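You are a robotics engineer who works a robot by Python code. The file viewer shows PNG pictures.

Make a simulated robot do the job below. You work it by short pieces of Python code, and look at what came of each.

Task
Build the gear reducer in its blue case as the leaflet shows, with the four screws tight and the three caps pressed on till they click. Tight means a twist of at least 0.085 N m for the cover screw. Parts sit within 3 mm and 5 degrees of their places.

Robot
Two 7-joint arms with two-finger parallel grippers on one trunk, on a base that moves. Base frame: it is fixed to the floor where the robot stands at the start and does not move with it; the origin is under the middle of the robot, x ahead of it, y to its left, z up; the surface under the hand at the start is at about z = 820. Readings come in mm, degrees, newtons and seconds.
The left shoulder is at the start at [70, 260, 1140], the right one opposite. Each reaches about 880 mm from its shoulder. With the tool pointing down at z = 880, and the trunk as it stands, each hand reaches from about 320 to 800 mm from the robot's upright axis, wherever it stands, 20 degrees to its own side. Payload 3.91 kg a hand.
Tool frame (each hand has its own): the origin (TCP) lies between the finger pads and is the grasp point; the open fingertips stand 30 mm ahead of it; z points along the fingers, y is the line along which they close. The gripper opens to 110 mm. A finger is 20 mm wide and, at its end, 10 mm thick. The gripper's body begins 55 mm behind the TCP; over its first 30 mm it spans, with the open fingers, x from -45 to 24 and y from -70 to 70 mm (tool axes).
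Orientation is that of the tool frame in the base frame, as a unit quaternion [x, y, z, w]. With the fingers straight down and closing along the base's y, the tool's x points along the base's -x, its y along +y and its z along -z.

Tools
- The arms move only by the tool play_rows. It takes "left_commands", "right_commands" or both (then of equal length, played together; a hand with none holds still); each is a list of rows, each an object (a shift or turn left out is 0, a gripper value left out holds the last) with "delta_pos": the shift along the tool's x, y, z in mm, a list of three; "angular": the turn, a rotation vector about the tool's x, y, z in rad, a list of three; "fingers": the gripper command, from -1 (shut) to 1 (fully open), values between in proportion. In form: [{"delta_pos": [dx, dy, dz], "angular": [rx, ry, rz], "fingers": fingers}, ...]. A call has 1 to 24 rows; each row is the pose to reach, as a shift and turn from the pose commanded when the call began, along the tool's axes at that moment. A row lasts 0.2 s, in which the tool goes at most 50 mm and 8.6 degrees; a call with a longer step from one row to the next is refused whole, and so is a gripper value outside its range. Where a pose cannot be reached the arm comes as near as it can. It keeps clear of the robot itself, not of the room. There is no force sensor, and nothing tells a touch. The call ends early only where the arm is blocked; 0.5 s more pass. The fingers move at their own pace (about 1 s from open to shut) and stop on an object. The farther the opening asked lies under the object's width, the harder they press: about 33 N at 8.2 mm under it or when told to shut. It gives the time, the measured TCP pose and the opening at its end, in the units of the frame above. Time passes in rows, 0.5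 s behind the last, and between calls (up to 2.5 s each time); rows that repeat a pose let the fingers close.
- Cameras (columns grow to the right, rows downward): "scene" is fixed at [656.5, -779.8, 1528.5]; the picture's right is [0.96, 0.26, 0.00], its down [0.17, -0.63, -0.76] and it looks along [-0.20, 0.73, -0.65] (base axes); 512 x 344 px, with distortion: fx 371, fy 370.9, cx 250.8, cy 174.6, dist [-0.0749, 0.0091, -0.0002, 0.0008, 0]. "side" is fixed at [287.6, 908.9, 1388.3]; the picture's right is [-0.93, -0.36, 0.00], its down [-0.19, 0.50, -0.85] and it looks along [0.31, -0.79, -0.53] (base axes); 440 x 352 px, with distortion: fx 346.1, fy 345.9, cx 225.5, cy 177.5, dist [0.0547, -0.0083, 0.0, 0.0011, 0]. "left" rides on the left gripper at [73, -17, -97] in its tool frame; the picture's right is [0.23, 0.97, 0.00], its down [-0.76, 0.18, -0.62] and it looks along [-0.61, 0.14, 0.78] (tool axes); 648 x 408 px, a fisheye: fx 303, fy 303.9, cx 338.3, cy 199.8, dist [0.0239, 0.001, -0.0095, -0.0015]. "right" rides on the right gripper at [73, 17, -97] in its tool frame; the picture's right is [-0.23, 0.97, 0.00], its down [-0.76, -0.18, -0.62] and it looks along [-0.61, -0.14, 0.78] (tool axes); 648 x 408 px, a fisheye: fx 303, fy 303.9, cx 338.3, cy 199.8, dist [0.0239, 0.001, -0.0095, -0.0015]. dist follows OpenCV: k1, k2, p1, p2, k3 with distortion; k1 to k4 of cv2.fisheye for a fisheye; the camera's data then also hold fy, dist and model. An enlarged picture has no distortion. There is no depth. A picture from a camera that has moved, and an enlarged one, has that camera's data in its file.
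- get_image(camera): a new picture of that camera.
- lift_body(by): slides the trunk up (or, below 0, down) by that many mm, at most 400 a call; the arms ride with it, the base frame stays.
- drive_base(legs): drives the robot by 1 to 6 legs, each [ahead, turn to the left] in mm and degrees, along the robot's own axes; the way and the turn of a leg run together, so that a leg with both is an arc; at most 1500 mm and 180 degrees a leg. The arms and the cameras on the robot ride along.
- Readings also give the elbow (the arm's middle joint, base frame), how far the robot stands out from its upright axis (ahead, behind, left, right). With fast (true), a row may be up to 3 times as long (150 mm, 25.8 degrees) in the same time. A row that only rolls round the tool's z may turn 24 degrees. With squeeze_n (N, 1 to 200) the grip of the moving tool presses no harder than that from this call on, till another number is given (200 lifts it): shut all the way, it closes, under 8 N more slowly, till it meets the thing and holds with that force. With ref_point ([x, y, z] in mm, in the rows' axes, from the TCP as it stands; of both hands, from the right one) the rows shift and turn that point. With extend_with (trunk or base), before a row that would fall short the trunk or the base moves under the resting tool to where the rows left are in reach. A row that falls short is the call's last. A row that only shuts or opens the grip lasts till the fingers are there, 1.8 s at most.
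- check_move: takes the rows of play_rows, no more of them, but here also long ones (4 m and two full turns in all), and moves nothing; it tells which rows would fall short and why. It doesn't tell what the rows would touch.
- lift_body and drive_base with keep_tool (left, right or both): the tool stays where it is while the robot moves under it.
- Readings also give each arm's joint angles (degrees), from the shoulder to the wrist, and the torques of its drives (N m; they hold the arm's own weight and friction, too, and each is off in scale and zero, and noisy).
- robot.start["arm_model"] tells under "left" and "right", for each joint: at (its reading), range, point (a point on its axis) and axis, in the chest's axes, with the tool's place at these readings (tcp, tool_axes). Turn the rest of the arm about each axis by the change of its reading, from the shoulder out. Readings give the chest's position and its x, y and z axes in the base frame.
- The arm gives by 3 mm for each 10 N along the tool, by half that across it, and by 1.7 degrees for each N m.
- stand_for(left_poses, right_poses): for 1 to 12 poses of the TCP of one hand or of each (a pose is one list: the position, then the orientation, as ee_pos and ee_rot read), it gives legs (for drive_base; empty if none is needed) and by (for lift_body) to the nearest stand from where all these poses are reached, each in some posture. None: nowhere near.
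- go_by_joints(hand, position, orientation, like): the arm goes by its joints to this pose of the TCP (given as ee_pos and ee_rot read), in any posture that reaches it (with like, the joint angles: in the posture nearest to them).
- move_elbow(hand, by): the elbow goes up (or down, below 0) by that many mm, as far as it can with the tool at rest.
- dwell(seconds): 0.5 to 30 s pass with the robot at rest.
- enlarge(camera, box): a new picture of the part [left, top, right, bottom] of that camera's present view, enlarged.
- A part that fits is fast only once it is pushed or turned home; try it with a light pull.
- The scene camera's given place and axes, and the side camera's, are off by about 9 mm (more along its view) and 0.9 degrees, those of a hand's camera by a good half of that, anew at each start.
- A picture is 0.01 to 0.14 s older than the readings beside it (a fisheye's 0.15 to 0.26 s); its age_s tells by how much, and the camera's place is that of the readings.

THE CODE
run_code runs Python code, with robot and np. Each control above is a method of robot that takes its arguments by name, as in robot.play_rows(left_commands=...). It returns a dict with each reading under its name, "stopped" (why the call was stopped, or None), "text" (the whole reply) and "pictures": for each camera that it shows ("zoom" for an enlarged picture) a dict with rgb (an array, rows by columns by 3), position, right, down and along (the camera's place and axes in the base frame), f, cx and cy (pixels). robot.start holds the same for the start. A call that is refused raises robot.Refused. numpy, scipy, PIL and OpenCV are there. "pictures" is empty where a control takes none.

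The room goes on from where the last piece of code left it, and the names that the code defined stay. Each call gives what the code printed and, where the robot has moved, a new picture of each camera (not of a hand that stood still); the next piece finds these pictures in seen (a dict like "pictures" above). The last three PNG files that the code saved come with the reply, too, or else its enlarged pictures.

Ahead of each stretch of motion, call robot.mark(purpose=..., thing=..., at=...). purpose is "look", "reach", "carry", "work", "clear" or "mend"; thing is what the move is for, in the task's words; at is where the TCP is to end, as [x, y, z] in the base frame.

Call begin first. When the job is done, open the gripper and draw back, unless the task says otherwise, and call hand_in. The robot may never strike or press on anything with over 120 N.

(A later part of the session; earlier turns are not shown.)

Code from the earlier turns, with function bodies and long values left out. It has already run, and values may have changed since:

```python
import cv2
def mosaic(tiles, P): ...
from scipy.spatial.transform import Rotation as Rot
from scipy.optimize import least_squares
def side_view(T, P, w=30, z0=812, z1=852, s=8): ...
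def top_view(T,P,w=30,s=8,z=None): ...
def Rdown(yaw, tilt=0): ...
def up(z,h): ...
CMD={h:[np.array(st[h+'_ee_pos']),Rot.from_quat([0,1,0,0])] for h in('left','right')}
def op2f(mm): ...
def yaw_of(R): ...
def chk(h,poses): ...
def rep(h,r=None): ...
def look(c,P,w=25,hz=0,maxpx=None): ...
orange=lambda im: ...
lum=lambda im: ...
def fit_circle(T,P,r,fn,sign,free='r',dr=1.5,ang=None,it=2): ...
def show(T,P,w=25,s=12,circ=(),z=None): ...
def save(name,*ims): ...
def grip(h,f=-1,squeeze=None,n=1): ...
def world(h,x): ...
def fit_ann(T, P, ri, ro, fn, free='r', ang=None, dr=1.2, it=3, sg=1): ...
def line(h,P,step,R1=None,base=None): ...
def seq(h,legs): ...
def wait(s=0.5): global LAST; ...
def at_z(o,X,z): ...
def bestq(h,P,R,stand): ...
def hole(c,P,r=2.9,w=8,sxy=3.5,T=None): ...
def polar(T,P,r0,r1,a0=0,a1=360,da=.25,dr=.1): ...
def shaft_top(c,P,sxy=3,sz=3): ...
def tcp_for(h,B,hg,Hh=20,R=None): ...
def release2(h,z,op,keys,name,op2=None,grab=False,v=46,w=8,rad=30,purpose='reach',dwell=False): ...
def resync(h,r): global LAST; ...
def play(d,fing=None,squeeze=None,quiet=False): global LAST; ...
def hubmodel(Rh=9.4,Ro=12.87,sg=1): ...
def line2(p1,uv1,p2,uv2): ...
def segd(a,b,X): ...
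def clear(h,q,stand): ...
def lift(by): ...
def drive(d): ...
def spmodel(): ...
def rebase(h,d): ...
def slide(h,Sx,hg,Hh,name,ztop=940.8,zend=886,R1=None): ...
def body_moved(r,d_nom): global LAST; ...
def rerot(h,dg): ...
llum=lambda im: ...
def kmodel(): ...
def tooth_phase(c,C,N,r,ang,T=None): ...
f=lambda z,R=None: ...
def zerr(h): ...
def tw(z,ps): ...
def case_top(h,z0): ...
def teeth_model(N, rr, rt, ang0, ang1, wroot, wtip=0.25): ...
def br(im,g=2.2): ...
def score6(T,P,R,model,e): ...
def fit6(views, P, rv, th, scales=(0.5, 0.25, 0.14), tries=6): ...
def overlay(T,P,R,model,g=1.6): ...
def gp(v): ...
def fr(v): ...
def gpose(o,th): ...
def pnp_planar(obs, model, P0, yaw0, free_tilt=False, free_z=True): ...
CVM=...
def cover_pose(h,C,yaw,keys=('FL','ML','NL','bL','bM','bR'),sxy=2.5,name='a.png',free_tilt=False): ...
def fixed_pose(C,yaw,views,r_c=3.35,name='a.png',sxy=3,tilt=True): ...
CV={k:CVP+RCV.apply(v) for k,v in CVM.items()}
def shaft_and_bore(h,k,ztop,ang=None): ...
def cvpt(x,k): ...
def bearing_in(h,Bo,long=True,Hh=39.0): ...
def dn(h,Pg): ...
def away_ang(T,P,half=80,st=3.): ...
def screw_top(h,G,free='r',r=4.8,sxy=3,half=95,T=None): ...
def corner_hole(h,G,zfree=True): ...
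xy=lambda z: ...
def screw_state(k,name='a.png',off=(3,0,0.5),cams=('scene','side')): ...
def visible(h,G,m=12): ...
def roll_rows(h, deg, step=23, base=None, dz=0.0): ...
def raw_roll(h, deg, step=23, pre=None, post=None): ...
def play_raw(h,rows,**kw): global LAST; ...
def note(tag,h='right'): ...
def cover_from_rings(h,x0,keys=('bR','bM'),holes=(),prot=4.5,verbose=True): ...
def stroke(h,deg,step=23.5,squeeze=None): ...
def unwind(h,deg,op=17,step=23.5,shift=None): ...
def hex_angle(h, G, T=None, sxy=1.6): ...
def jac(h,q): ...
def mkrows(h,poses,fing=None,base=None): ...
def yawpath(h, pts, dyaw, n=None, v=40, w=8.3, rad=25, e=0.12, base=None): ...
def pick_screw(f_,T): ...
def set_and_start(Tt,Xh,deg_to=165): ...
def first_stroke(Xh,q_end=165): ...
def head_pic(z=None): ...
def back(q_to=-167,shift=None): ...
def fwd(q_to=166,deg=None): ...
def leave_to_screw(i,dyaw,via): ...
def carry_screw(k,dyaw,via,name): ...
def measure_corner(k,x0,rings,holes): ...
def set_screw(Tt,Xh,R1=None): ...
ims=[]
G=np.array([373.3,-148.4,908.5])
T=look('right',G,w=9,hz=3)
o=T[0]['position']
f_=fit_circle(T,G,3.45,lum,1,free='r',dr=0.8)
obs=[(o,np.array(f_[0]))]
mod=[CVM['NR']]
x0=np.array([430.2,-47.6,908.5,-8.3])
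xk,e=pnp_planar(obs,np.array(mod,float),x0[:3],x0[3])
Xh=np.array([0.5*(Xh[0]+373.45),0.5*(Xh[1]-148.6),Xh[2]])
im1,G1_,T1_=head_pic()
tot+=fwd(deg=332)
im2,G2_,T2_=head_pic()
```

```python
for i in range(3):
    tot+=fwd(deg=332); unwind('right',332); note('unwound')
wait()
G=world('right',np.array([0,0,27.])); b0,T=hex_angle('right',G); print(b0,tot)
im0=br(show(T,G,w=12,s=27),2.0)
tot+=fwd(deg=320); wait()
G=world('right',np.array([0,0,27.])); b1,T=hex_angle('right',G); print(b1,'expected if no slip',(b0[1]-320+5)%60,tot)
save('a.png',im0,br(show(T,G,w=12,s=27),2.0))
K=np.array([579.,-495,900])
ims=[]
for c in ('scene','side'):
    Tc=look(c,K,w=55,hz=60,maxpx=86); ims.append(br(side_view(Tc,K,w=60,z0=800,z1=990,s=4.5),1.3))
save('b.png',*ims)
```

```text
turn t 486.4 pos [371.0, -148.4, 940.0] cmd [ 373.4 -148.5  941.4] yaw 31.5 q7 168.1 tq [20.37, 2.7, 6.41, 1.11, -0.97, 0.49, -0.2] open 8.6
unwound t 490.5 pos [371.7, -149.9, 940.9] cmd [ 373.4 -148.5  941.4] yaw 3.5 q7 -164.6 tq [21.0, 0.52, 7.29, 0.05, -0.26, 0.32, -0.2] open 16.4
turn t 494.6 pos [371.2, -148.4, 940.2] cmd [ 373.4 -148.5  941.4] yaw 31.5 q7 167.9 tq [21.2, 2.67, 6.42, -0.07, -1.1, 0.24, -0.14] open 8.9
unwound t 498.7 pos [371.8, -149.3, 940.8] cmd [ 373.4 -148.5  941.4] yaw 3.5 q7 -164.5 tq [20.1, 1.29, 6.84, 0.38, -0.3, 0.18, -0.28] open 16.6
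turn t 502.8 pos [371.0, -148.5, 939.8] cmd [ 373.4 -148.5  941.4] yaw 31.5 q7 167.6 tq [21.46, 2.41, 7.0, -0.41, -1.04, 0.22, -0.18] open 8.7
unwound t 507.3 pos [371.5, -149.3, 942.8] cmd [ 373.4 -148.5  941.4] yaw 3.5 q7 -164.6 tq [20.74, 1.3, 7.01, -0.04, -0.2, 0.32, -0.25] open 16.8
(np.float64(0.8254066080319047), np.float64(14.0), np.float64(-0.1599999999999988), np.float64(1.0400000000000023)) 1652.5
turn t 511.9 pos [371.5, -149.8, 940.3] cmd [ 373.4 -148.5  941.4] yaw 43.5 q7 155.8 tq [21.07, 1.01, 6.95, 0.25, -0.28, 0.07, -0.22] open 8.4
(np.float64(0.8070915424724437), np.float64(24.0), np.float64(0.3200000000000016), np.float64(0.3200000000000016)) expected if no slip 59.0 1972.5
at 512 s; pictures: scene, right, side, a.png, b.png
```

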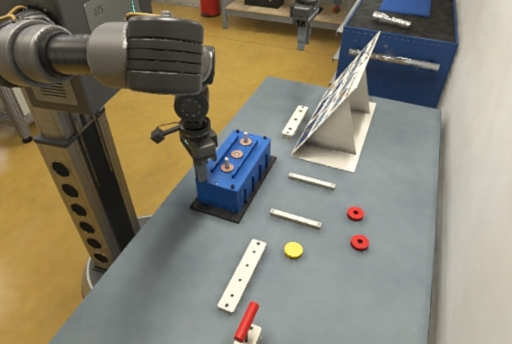

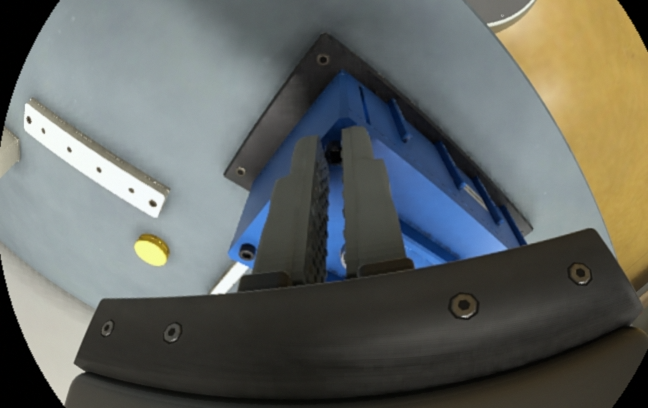

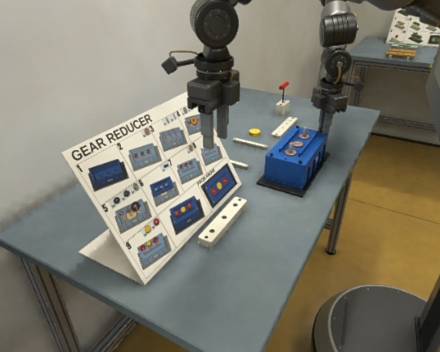

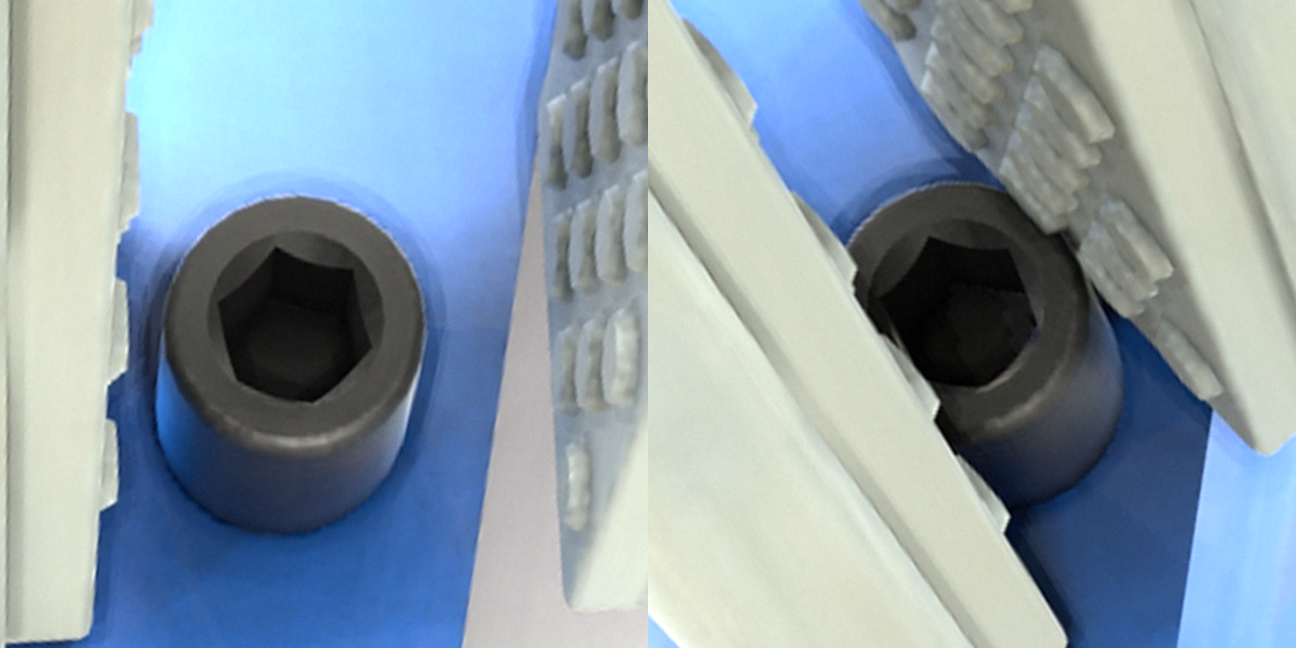

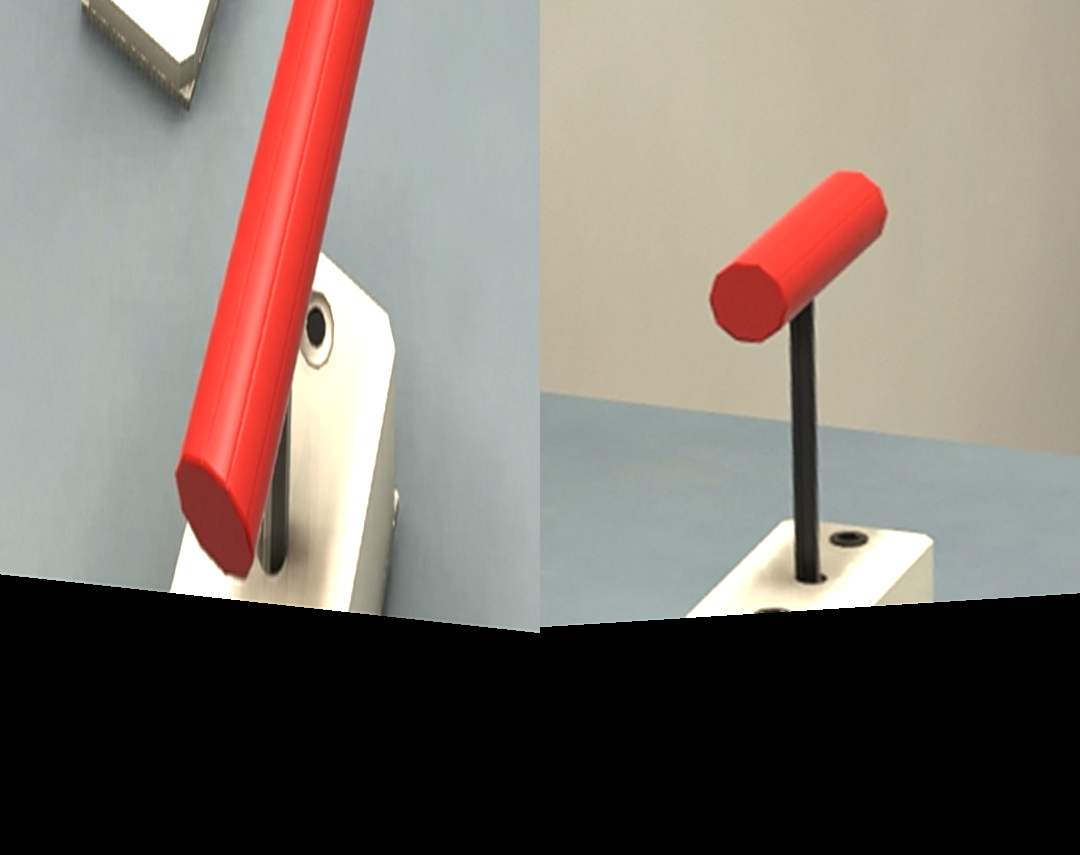

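```python
Tsc=look('scene',np.array([579.,-495,915]),w=55,hz=55,maxpx=86); Tsd=look('side',np.array([579.,-495,900]),w=50,hz=55,maxpx=74)
print(len(Tsc),len(Tsd))
def cyl_pts(A,Bp,r,n=24):
    d=(Bp-A)/np.linalg.norm(Bp-A); u=np.cross(d,[0,0,1.]) if abs(d[2])<0.9 else np.cross(d,[1.,0,0]); u/=np.linalg.norm(u); v=np.cross(d,u)
    a=np.linspace(0,2*np.pi,n,endpoint=False); c=np.cos(a)[:,None]*u+np.sin(a)[:,None]*v
    return np.vstack([A+r*c,Bp+r*c])
def red(im):
    im=im.astype(float); return (im[...,0]-np.maximum(im[...,1],im[...,2]))/(im.sum(-1)+30)
# silhouettes of the handle on view-aligned planes
def view_plane(T,C,w,s):
    o=T[0]['position']; n=(C-o)/np.linalg.norm(C-o); u=np.cross(n,[0,0,1.]); u/=np.linalg.norm(u); v=np.cross(n,u)
    g=(np.arange(int(2*w*s))+0.5)/s-w; U_,V_=np.meshgrid(g,g)
    im=mosaic(T,C+U_[...,None]*u+V_[...,None]*v)
    def pj(X):
        d=X-o; t=((C-o)@n)/(d@n); Y=o+d*t[:,None]-C
        return np.c_[(Y@u+w)*s,(Y@v+w)*s]
    return im,pj
Ck=np.array([579.,-495,934]); V=[view_plane(T_,Ck,55,6) for T_ in (Tsc,Tsd)]
masks=[(red(im)>0.2).astype(np.uint8) for im,_ in V]
hulls=[]
for m in masks:
    n_,lab,st_,_=cv2.connectedComponentsWithStats(m); k_=1+np.argmax(st_[1:,4]); pts=np.argwhere(lab==k_)[:,::-1]+0.5
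    hulls.append(pts)
angs=np.radians(np.arange(0,360,6)); Dn=np.c_[np.cos(angs),np.sin(angs)]
sup=[(h_@Dn.T).max(0) for h_ in hulls]
def hmodel(v):
    d=np.array([-np.sin(np.radians(v[3]))*np.cos(np.radians(v[4])),np.cos(np.radians(v[3]))*np.cos(np.radians(v[4])),np.sin(np.radians(v[4]))])
    return v[:3]-d*v[5]/2,v[:3]+d*v[5]/2
def hres(v):
    X=cyl_pts(*hmodel(v),v[6],48)
    return np.concatenate([((pj(X)@Dn.T).max(0)-s_)/6 for (_,pj),s_ in zip(V,sup)])
sol=least_squares(hres,[579,-495,934,-8,0,80,8.8]); print(np.round(sol.x,2),np.abs(sol.fun).max())
ims=[]
for im,pj in V:
    im=im.copy()
    for q in pj(cyl_pts(*hmodel(sol.x),sol.x[6])): cv2.circle(im,(int(q[0]),int(q[1])),1,(0,255,0),-1)
    ims.append(im)
save('a.png',*ims)
Kc=np.array([sol.x[0],sol.x[1],890.])
save('b.png',*[br(side_view(T_,Kc,w=12,z0=850,z1=930,s=10),1.6) for T_ in (Tsc,Tsd)])
```

```text
1 1
[ 580.54 -490.4   934.7    -7.83   -0.72   67.84    8.53] 0.35880117992689026
at 512 s; pictures: a.png, b.png
```

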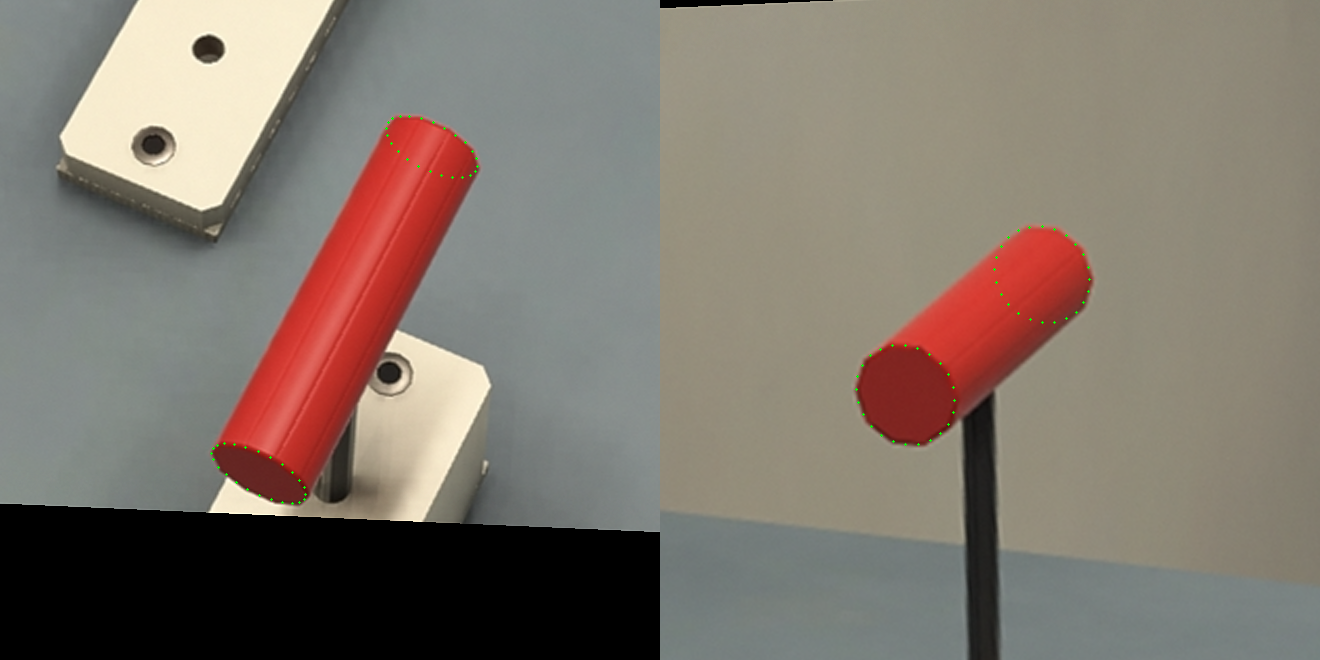

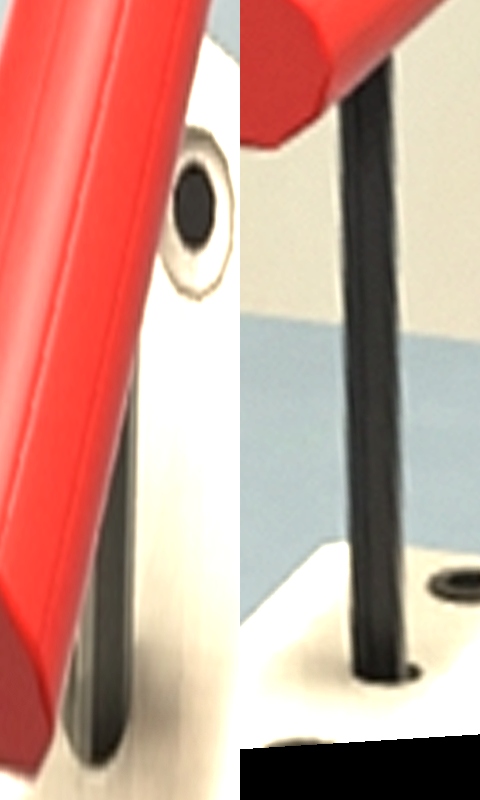

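```python
KEY=sol.x.copy(); KHOLE=np.array([578.1,-491.8])
P,R=CMD['right']; Pk=np.array([KHOLE[0]+0.5,KHOLE[1]+0.5,988.])
p=[(P,R)]+yawpath('right',[P+[0,0,45],np.array([520,-400,1010.]),Pk+[0,0,16],Pk],81.7-yaw_of(R),w=8,v=44,rad=25)
print(len(p),chk('right',p))
robot.mark(purpose='reach',thing='hex key',at=Pk.tolist())
play({'right':p},{'right':[op2f(20)]*4+[op2f(36)]*(len(p)-4)},quiet=True); wait(); rep('right')
def handle_fit(views,v0,free=(0,1,2,3)):
    V=[view_plane(T_,np.array(v0[:3]),55,6) for T_ in views]; sup=[]
    for im,_ in V:
        m=(red(im)>0.2).astype(np.uint8); n_,lab,st_,_=cv2.connectedComponentsWithStats(m); k_=1+np.argmax(st_[1:,4])
        sup.append(((np.argwhere(lab==k_)[:,::-1]+0.5)@Dn.T).max(0))
    def full(u):
        v=np.array(v0,float); v[list(free)]=u; return v
    def rs(u):
        v=full(u); X=cyl_pts(*hmodel(v),v[6],48)
        return np.concatenate([((pj(X)@Dn.T).max(0)-s_)/6 for (_,pj),s_ in zip(V,sup)])
    s=least_squares(rs,np.array(v0,float)[list(free)],loss='soft_l1',f_scale=0.2); v=full(s.x); ims=[]
    for im,pj in V:
        im=im.copy()
        for q in pj(cyl_pts(*hmodel(v),v[6])): cv2.circle(im,(int(q[0]),int(q[1])),1,(0,255,0),-1)
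        ims.append(im)
    return v,np.abs(s.fun).max(),ims
Th=look('right',KEY[:3],w=45,hz=10,maxpx=110)
v,e,ims=handle_fit([Th],KEY); print(np.round(v,2),e)
Tc=look('side',CV['NR']+[0,0,3],w=12,hz=8)
save('a.png',*ims,br(side_view(Tc,CV['NR'],w=12,z0=898,z1=922,s=22),1.5))
```

```text
14 every row is in reach
right t 516.3 pos [ 578.8 -490.9  987.2] err [ 0.2  0.4 -0.8] rot err [0.17 0.15 0.02] open 35.5 q [107.8, 44.8, -129.5, 71.4, -68.3, 20.4, 34.5] chest [-1.2, 0.2, 1250.8]
[ 581.41 -491.89  935.21   -8.27   -0.72   67.84    8.53] 0.3591754702602117
at 516 s; pictures: scene, right, side, a.png
```

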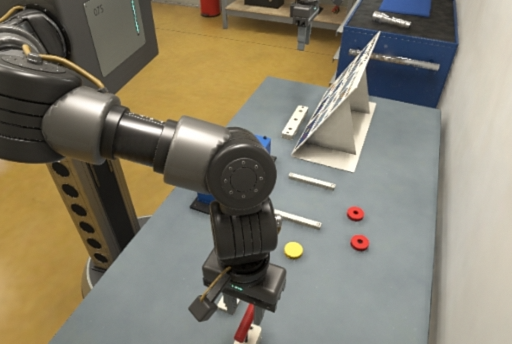

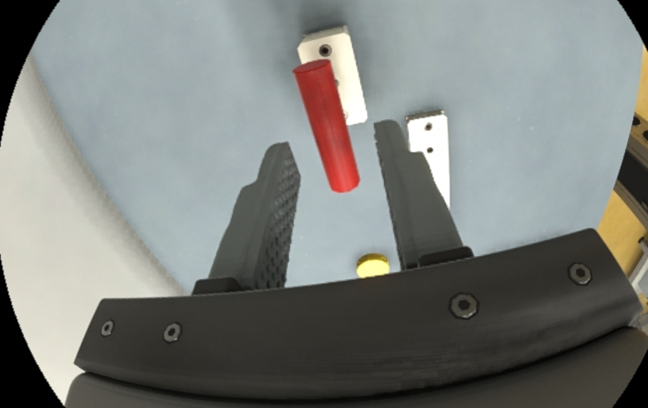

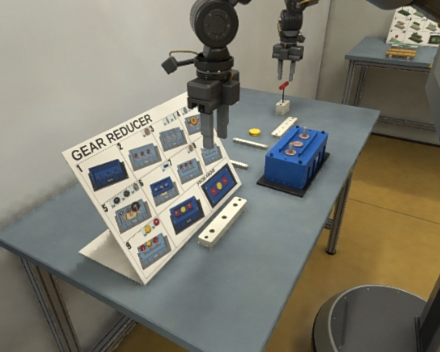

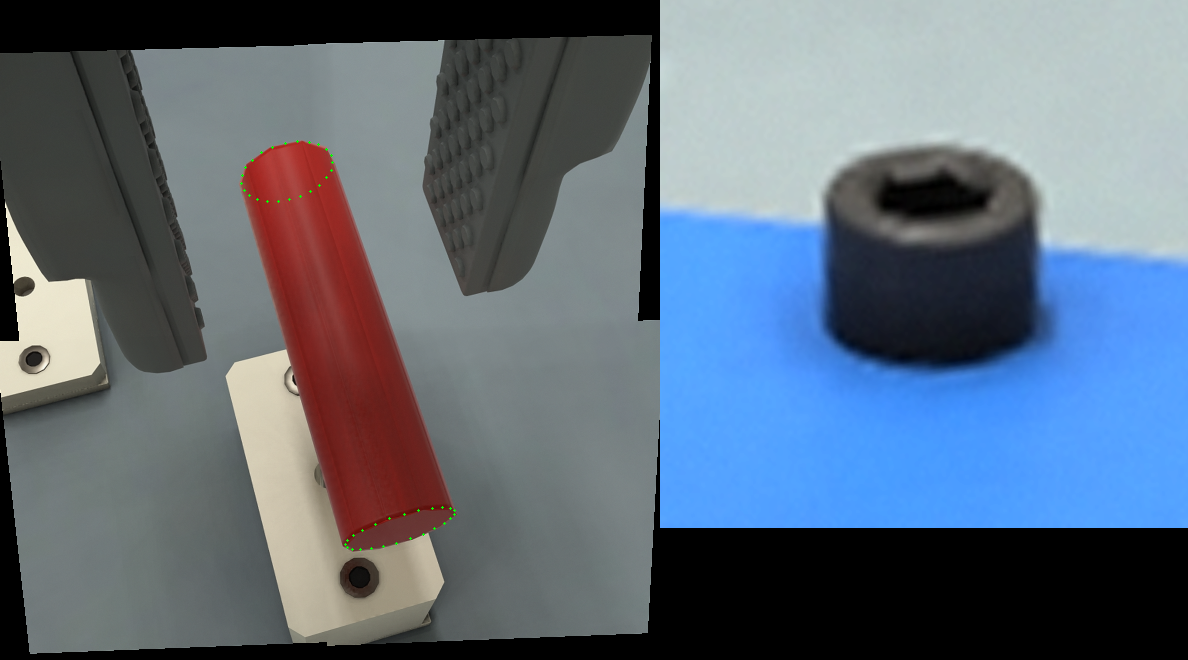

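```python
G=np.array([579.0,-493.3,863.6]); T=look('right',G,w=32)
save('a.png',show(T,G,w=34,s=12,circ=[(G,3.5)]))
```

```text
at 516 s; pictures: a.png
```

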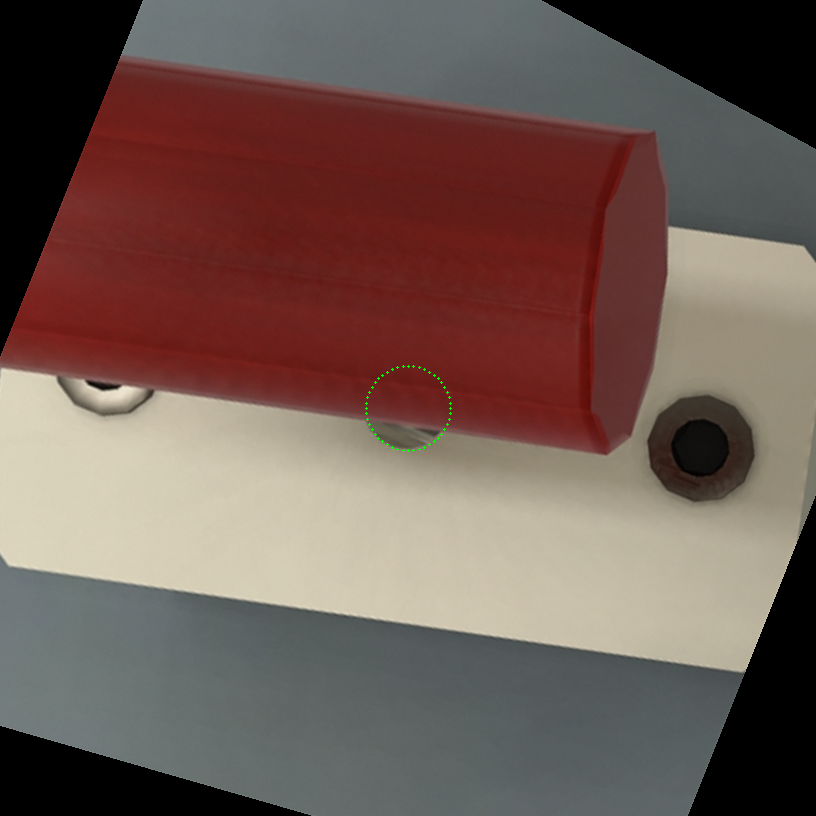

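```python
PKEY=np.array([579.25,-492.9,947.0]); RKEY=Rdown(81.73)
robot.mark(purpose='reach',thing='hex key',at=PKEY.tolist())
play({'right':seq('right',[(PKEY+[0,0,18],12,RKEY),(PKEY+[0,0,4],8),(PKEY,4)])},{'right':[op2f(36)]+[op2f(30)]*4},quiet=True)
grip('right',-1); wait()
G=np.array([579.25,-492.9,875]); T=look('right',G,w=10,hz=20)
save('a.png',br(up(T[0],800),2.2))
```

```text
right t 518.2 pos [ 577.8 -493.   947.8] err [-1.5 -0.1  0.8] rot err [0.17 0.15 0.4 ] open 17.0 q [101.2, 45.2, -125.2, 68.6, -67.1, 17.2, 32.3] chest [-1.3, 0.4, 1250.5]
at 519 s; pictures: scene, right, side, a.png
```

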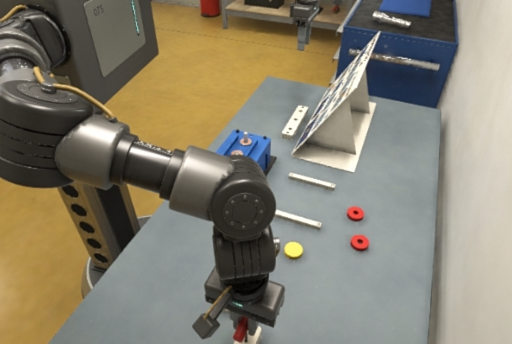

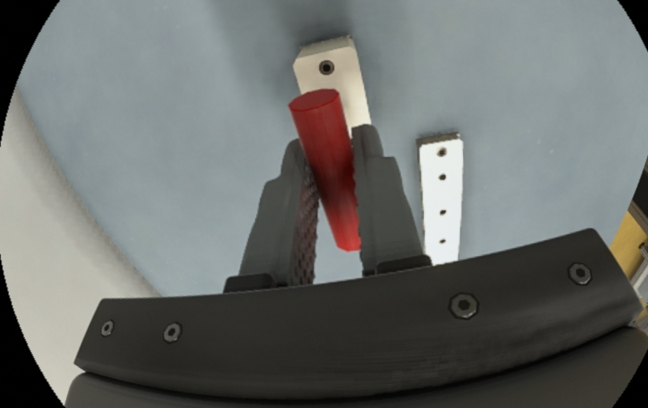

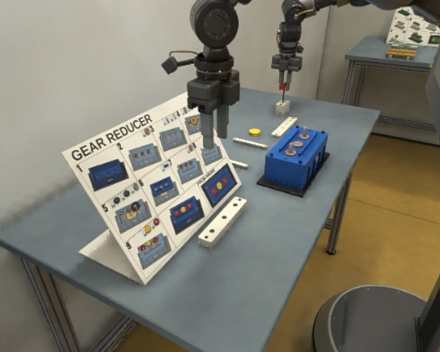

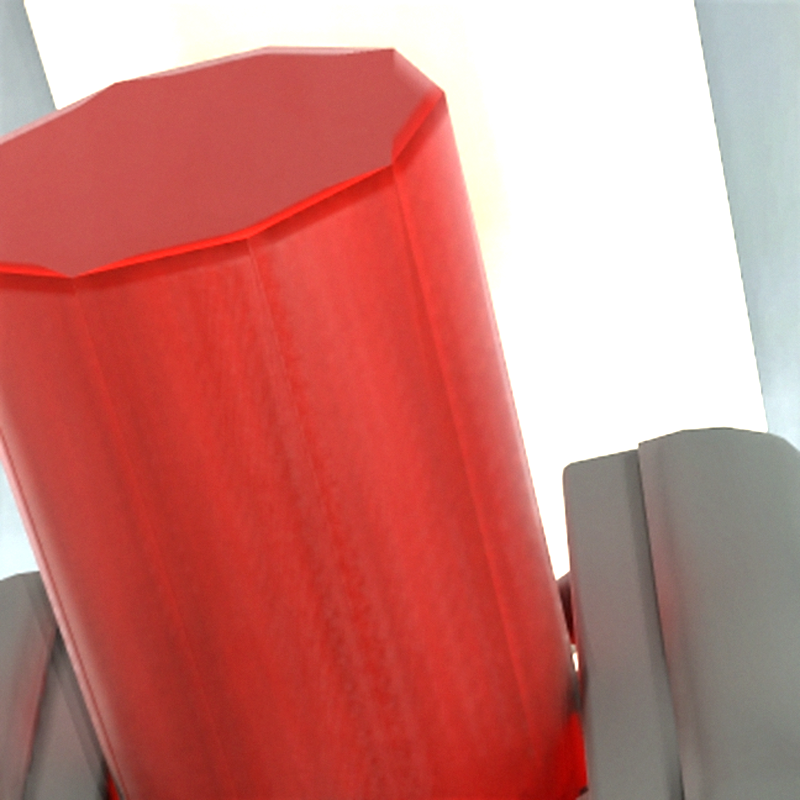

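```python
Gb_=np.array([575.7,-517.7,863.6]); Tb=look('right',Gb_,w=9)
fb=fit_circle(Tb,Gb_,4.35,lum,1,free='r',dr=1.5); fb=fit_circle(Tb,np.array(fb[0]),fb[1],lum,1,free='r',dr=0.6); print(fb); KBOLT=fb
P,R=CMD['right']
Pt=CV['FR']+[3.0,0.0,0]; Pt[2]=1046.
p=[(P+[0,0,z],R) for z in (4,14,30,50)]
p+=yawpath('right',[P+[0,0,110],np.array([480,-215,1068.]),Pt+[0,0,16],Pt],142.5-81.73,w=8,v=40,rad=25,base=p[-1])
t_=chk('right',p); print(len(p),t_); assert t_.startswith('every')
robot.mark(purpose='carry',thing='hex key to the far right screw',at=Pt.tolist())
play({'right':p},quiet=True); wait(); rep('right'); note('hover')
def key_views(k,name='b.png',z0=903,z1=935,s=20,w=10):
    ims=[]; Ts={}
    for c in ('scene','side'):
        Tc=look(c,CV[k]+[0,0,12],w=11,hz=16); Ts[c]=Tc; ims.append(br(side_view(Tc,CV[k],w=w,z0=z0,z1=z1,s=s),1.5))
    G=world('right',np.array([0,0,122.])); Th=look('right',G,w=12,hz=12); Ts['right']=Th
    ims.append(br(up(Th[0],int((z1-z0)*s)),2.0))
    save(name,*ims); return Ts
Ts=key_views('FR')
```

```text
(array([ 575.14, -516.66,  863.6 ]), np.float64(4.441856772382544), 0.03969035619312855, 120)
18 every row is in reach
right t 523.3 pos [ 455.3 -162.4 1045.3] err [-2.5 -2.2 -0.7] rot err [ 0.18 -0.18  0.16] open 16.4 q [114.3, 23.3, -112.9, 119.2, -67.8, 13.0, 41.4] chest [-1.2, 0.3, 1250.8]
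hover t 523.3 pos [455.3, -162.4, 1045.3] cmd [ 457.8 -160.2 1046. ] yaw 142.5 q7 41.4 tq [21.49, 0.27, 7.89, -1.96, -0.29, 0.19, -0.22] open 16.4
at 523 s; pictures: scene, right, side, b.png
```

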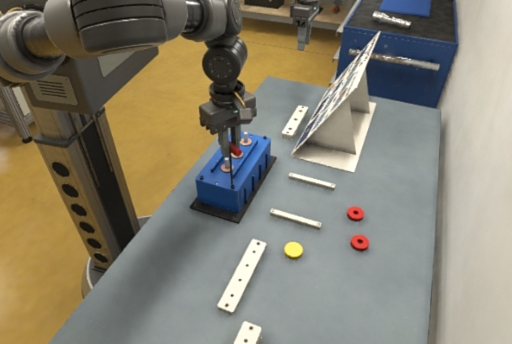

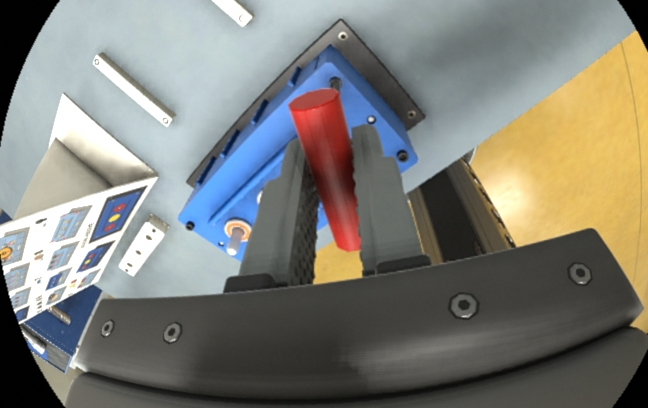

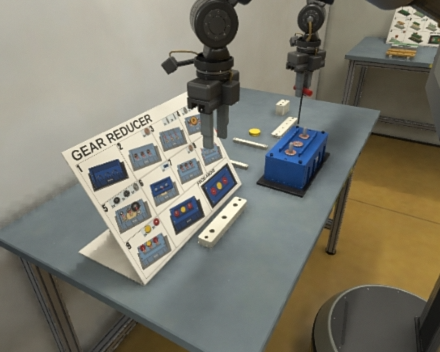

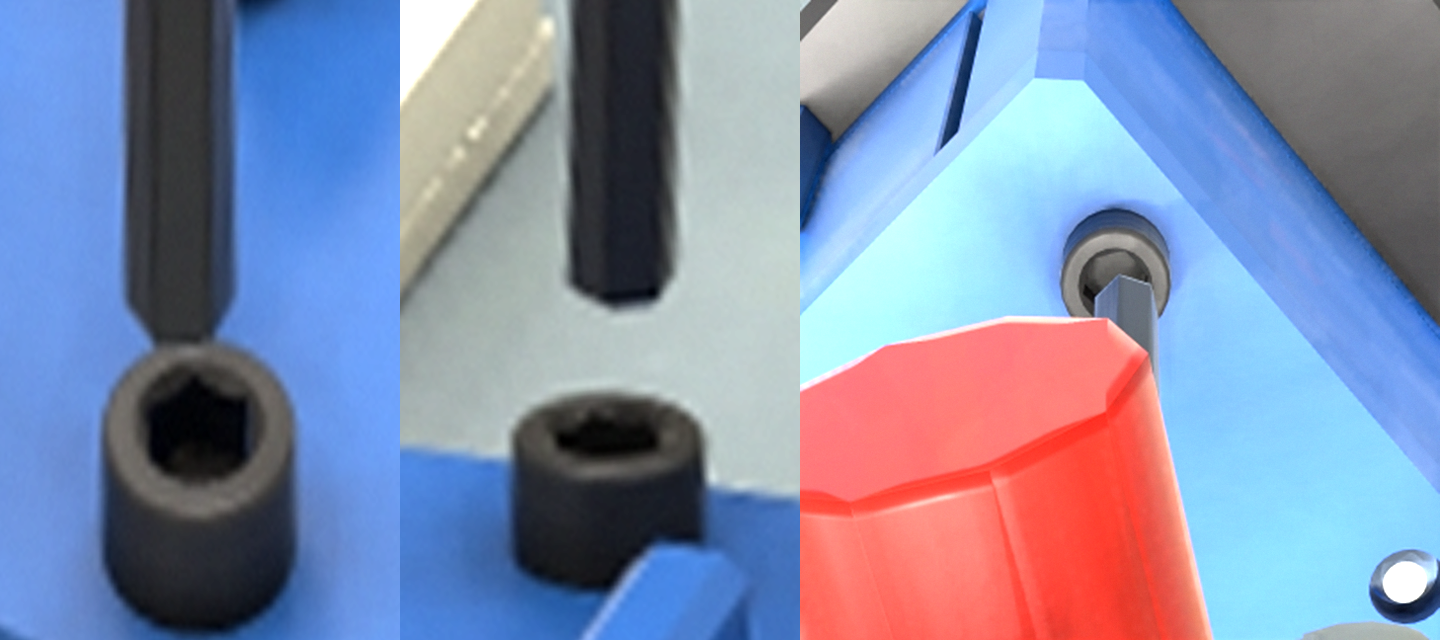

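```python
def hexdraw(im,Pc,w,s,C,Rc,th,col=(0,255,0)):
    a=np.radians(th+60*np.arange(7)); X=np.c_[C[0]+Rc*np.cos(a),C[1]+Rc*np.sin(a)]
    uv=np.c_[(w-(X[:,1]-Pc[1]))*s,(w-(X[:,0]-Pc[0]))*s]
    for q in uv: cv2.circle(im,(int(round(q[0])),int(round(q[1]))),2,col,-1)
    return im
Gt=world('right',np.array([0,0,125.])); T=look('right',Gt,w=8,hz=6)
x0=np.array([430.7,-46,908.3,-8.3]); obs=[];mod=[]
g,T2=hole('right',cvpt(x0,'MR'),r=3.82,w=10,sxy=3.5)[:2]; print(g); o=T2[0]['position']
Gs=cvpt(x0,'FR')+[0,0,5.8]
im1=hexdraw(br(top_view(T,Gt,w=8,s=45),2.2),Gt,8,45,Gt,2.8,142.5)
im2=br(show(T,Gs,w=8,s=45,circ=[(Gs,4.83),(Gs,3.15)]),2.2)
save('a.png',im1,im2); print(Gt,Gs)
```

```text
(array([ 415.66, -152.77,  908.3 ]), np.float64(3.8638169356176695), 0.001431379018431933, 120)
[ 457.81 -160.15  921.  ] [ 456.71 -158.63  914.1 ]
at 523 s; pictures: a.png
```

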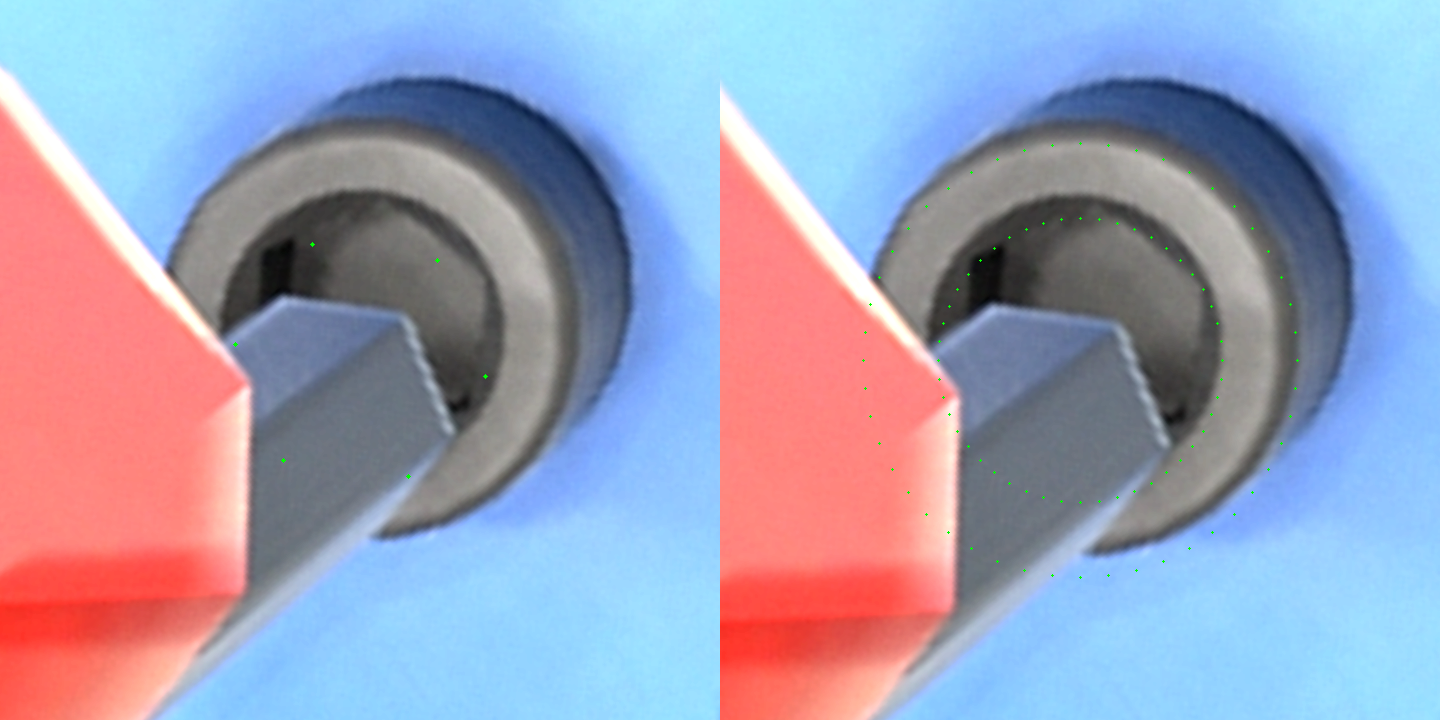

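```python
TIP=np.array([-1.04,0.29,125.0])
def tcp_key(X,yaw): return np.array(X,float)-Rdown(yaw).apply(TIP)
Hs=np.array([457.2,-158.6,914.1]); yw=171.5
Pt=tcp_key(Hs+[0,0,2.0],yw); print(Pt)
robot.mark(purpose='work',thing='put the hex key into the screw',at=tcp_key(Hs-[0,0,3],yw).tolist())
play({'right':line('right',Pt,3,Rdown(yw))},quiet=True); wait(); note('over')
def key_check(k,Hs,name='a.png'):
    Gt=world('right',TIP-[0,0,1.0]); T=look('right',Gt,w=8,hz=6); yw=yaw_of(CMD['right'][1])
    im1=hexdraw(br(top_view(T,Gt,w=7,s=40),2.2),Gt,7,40,Gt,2.8,yw)
    im2=hexdraw(br(show(T,Hs,w=7,s=40,circ=[(Hs,4.83),(Hs,3.18)]),2.2),Hs,7,40,Hs,2.95,yw,(255,255,0))
    ims=[im1,im2]
    for c in ('scene','side'):
        Tc=look(c,CV[k]+[0,0,10],w=10,hz=12); ims.append(br(side_view(Tc,CV[k],w=7,z0=904,z1=926.4,s=25),1.7))
    save(name,*ims); return T
T=key_check('FR',Hs)
```

```text
[ 458.27 -158.47 1041.1 ]
over t 525.1 pos [454.4, -159.5, 1038.8] cmd [ 458.3 -158.5 1041.1] yaw 171.5 q7 12.6 tq [21.68, 1.0, 7.99, -1.92, -0.31, 0.16, -0.17] open 16.4
at 525 s; pictures: scene, right, side, a.png
```

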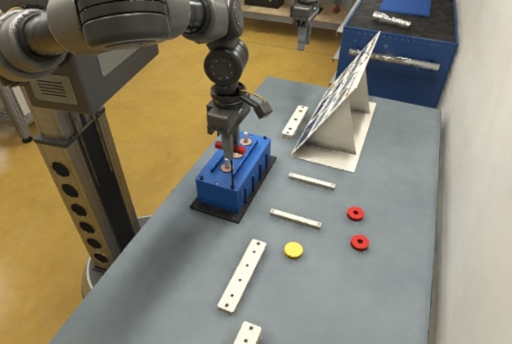

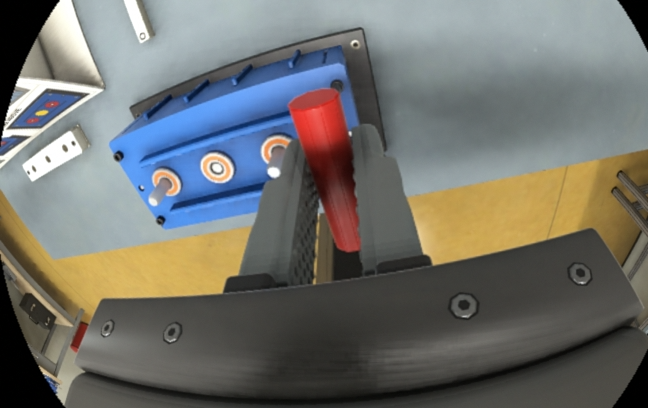

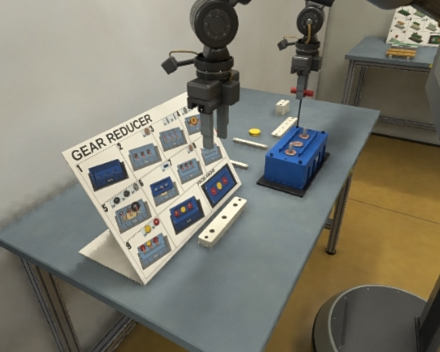

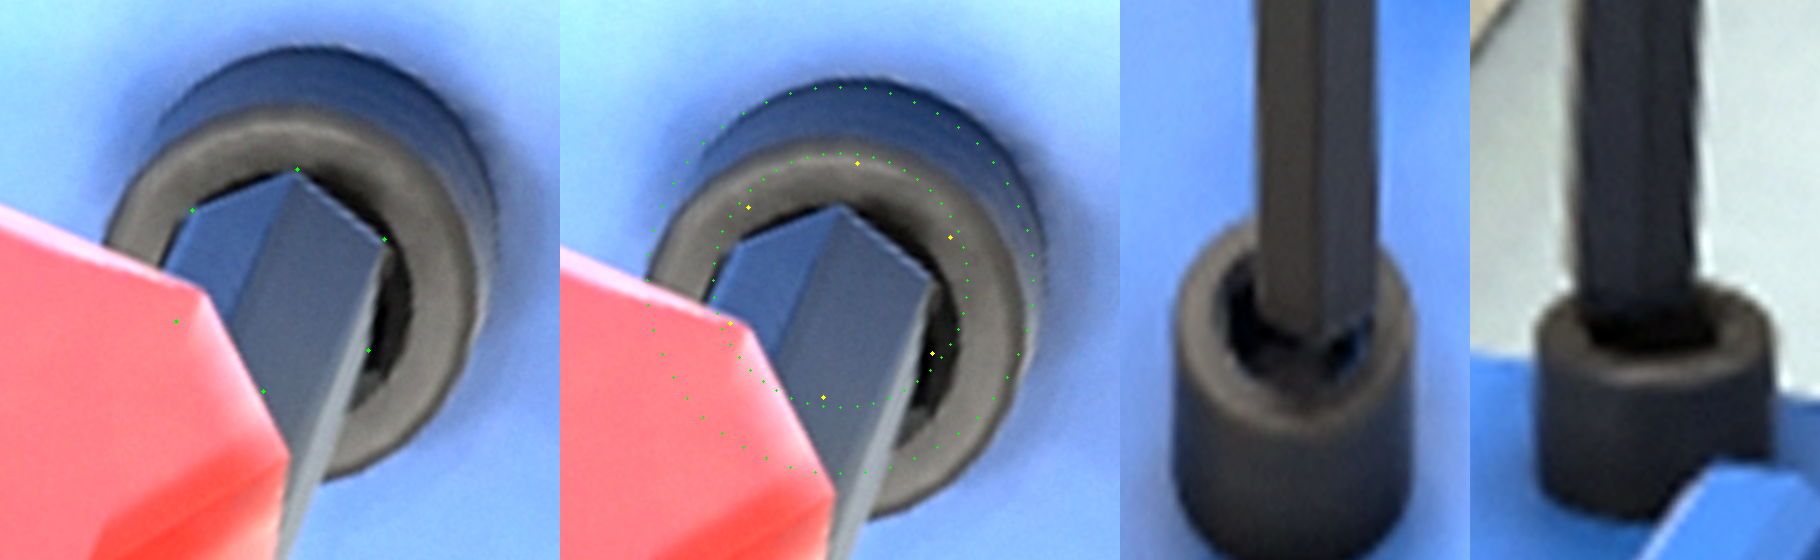

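```python
P,R=CMD['right']; P1=P+[-0.9,0.0,0]
play({'right':[(P1+[0,0,-0.4],R),(P1+[0,0,-1.6],R),(P1+[0,0,-3.0],R),(P1+[0,0,-4.2],R),(P1+[0,0,-5.0],R)]},quiet=True); wait(); note('in')
Hs2=Hs+[-1.0,0.17,0.9]
T=key_check('FR',Hs2)
def key_depth(k,x0=None):
    # height of the hand over the cover, from the bearings' rings
    x0=np.array([430.0,-46.5,908.8,-8.3]) if x0 is None else x0
    obs=[];mod=[]
    for kk in ('bM','bL','bR'):
        G2=cvpt(x0,kk)+[0,0,4.5]
        if not visible('right',G2,25)[0]: continue
        T2=look('right',G2,w=20)
        try:
            g=fit_ann(T2,G2,9.04,12.88,orange,free='r',dr=2.5); g=fit_ann(T2,np.array(g[0]),9.04,12.88,orange,free='r'); gz=fit_ann(T2,np.array(g[0]),9.04,12.88,orange,free='z')
            print(kk,g[0],gz[0],gz[3:])
        except Exception as ex: print(kk,ex)
```

```text
in t 526.9 pos [454.5, -159.3, 1035.3] cmd [ 457.4 -158.5 1036.1] yaw 171.5 q7 12.8 tq [21.44, 0.82, 8.0, -1.57, -0.13, 0.22, -0.23] open 16.4
at 527 s; pictures: scene, right, side, a.png
```

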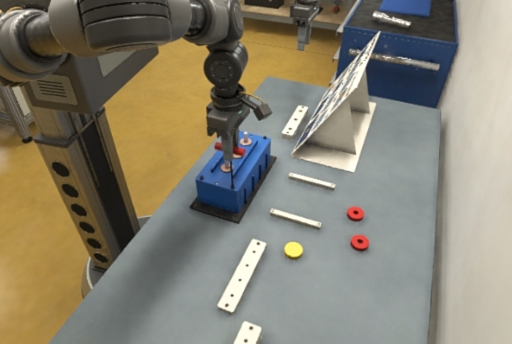

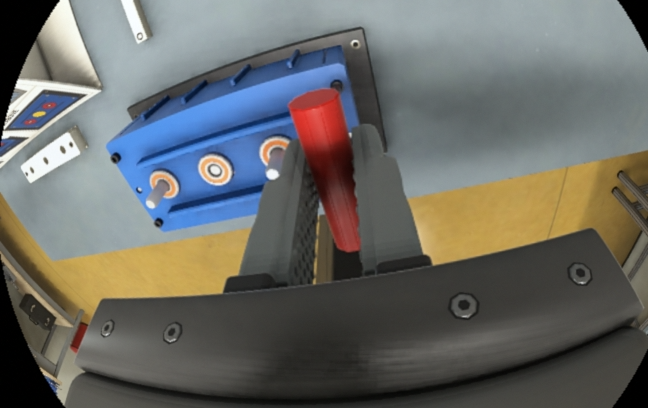

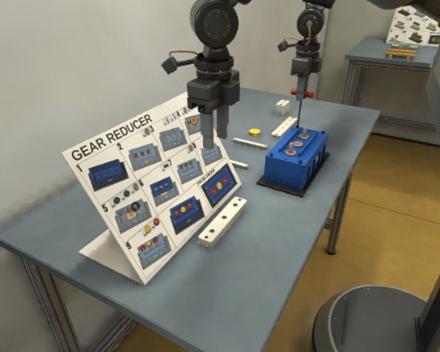

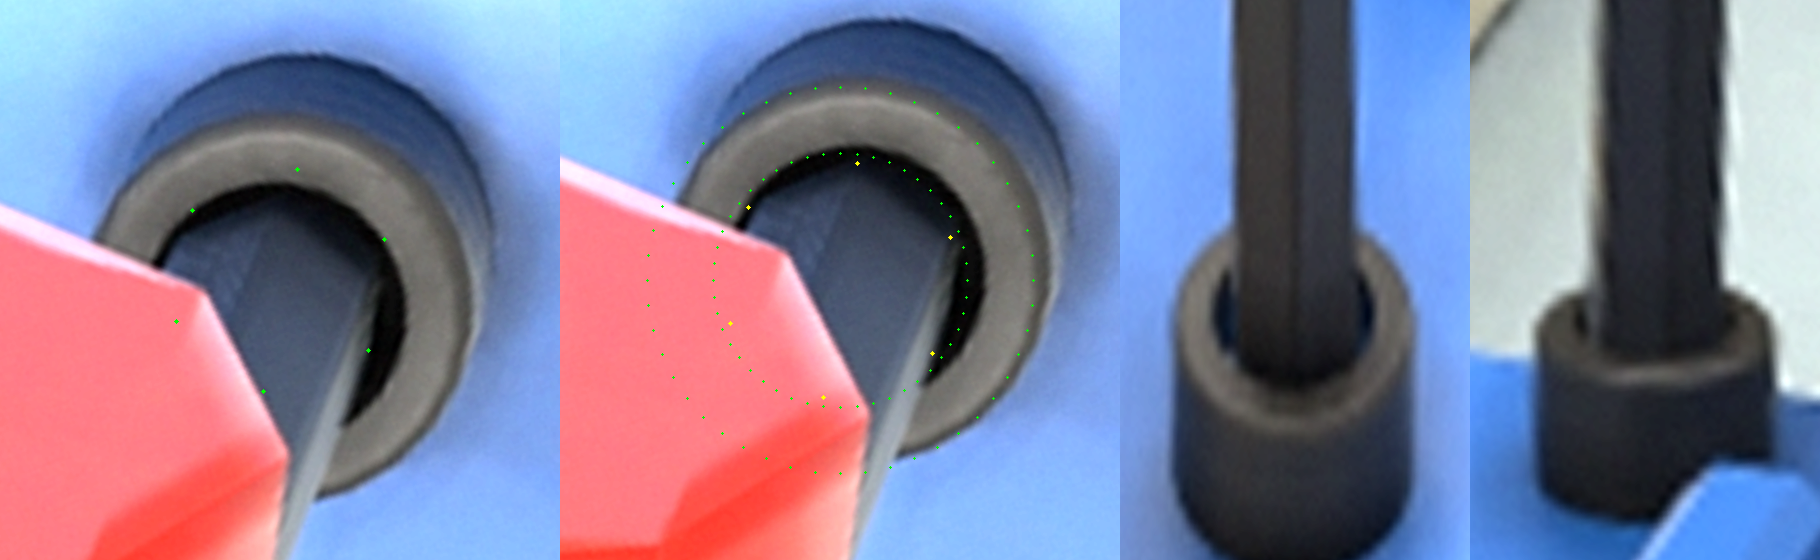

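```python
def twist(deg,step=3.0,squeeze=None,first=False):
    h='right'; P,R=CMD[h]; X=P+R.apply(TIP); n=int(np.ceil(abs(deg)/step)); poses=[]
    for i in range(1,n+1):
        Ri=R*Rot.from_rotvec([0,0,np.radians(deg*i/n)]); poses.append((X-Ri.apply(TIP),Ri))
    if first: poses=[(P,R)]+poses
    play({h:poses},{h:[-1]*len(poses)},squeeze=squeeze,quiet=True); note('twist %g'%deg)
def handle_yaw():
    # turn of the handle against the pads, from the hand camera: its near end face's centre in tool axes
    G=world('right',np.array([33,0,12.])); T=look('right',G,w=14,hz=10)
    im=top_view(T,G,w=18,s=12); m=red(im)>0.2
    return br(up(T[0],400),1.2)
imA=handle_yaw()
robot.mark(purpose='work',thing='tighten the screw with the hex key',at=CMD['right'][0].tolist())
twist(15,squeeze=10,first=True)
imB=handle_yaw()
T=key_check('FR',Hs2); save('b.png',imA,imB)
```

```text
twist 15 t 528.5 pos [454.5, -159.5, 1035.8] cmd [ 457.4 -158.7 1036.1] yaw 156.5 q7 27.5 tq [20.48, 0.91, 7.97, -1.26, -0.27, 0.33, 0.01] open 17.2
at 529 s; pictures: scene, right, side, a.png, b.png
```

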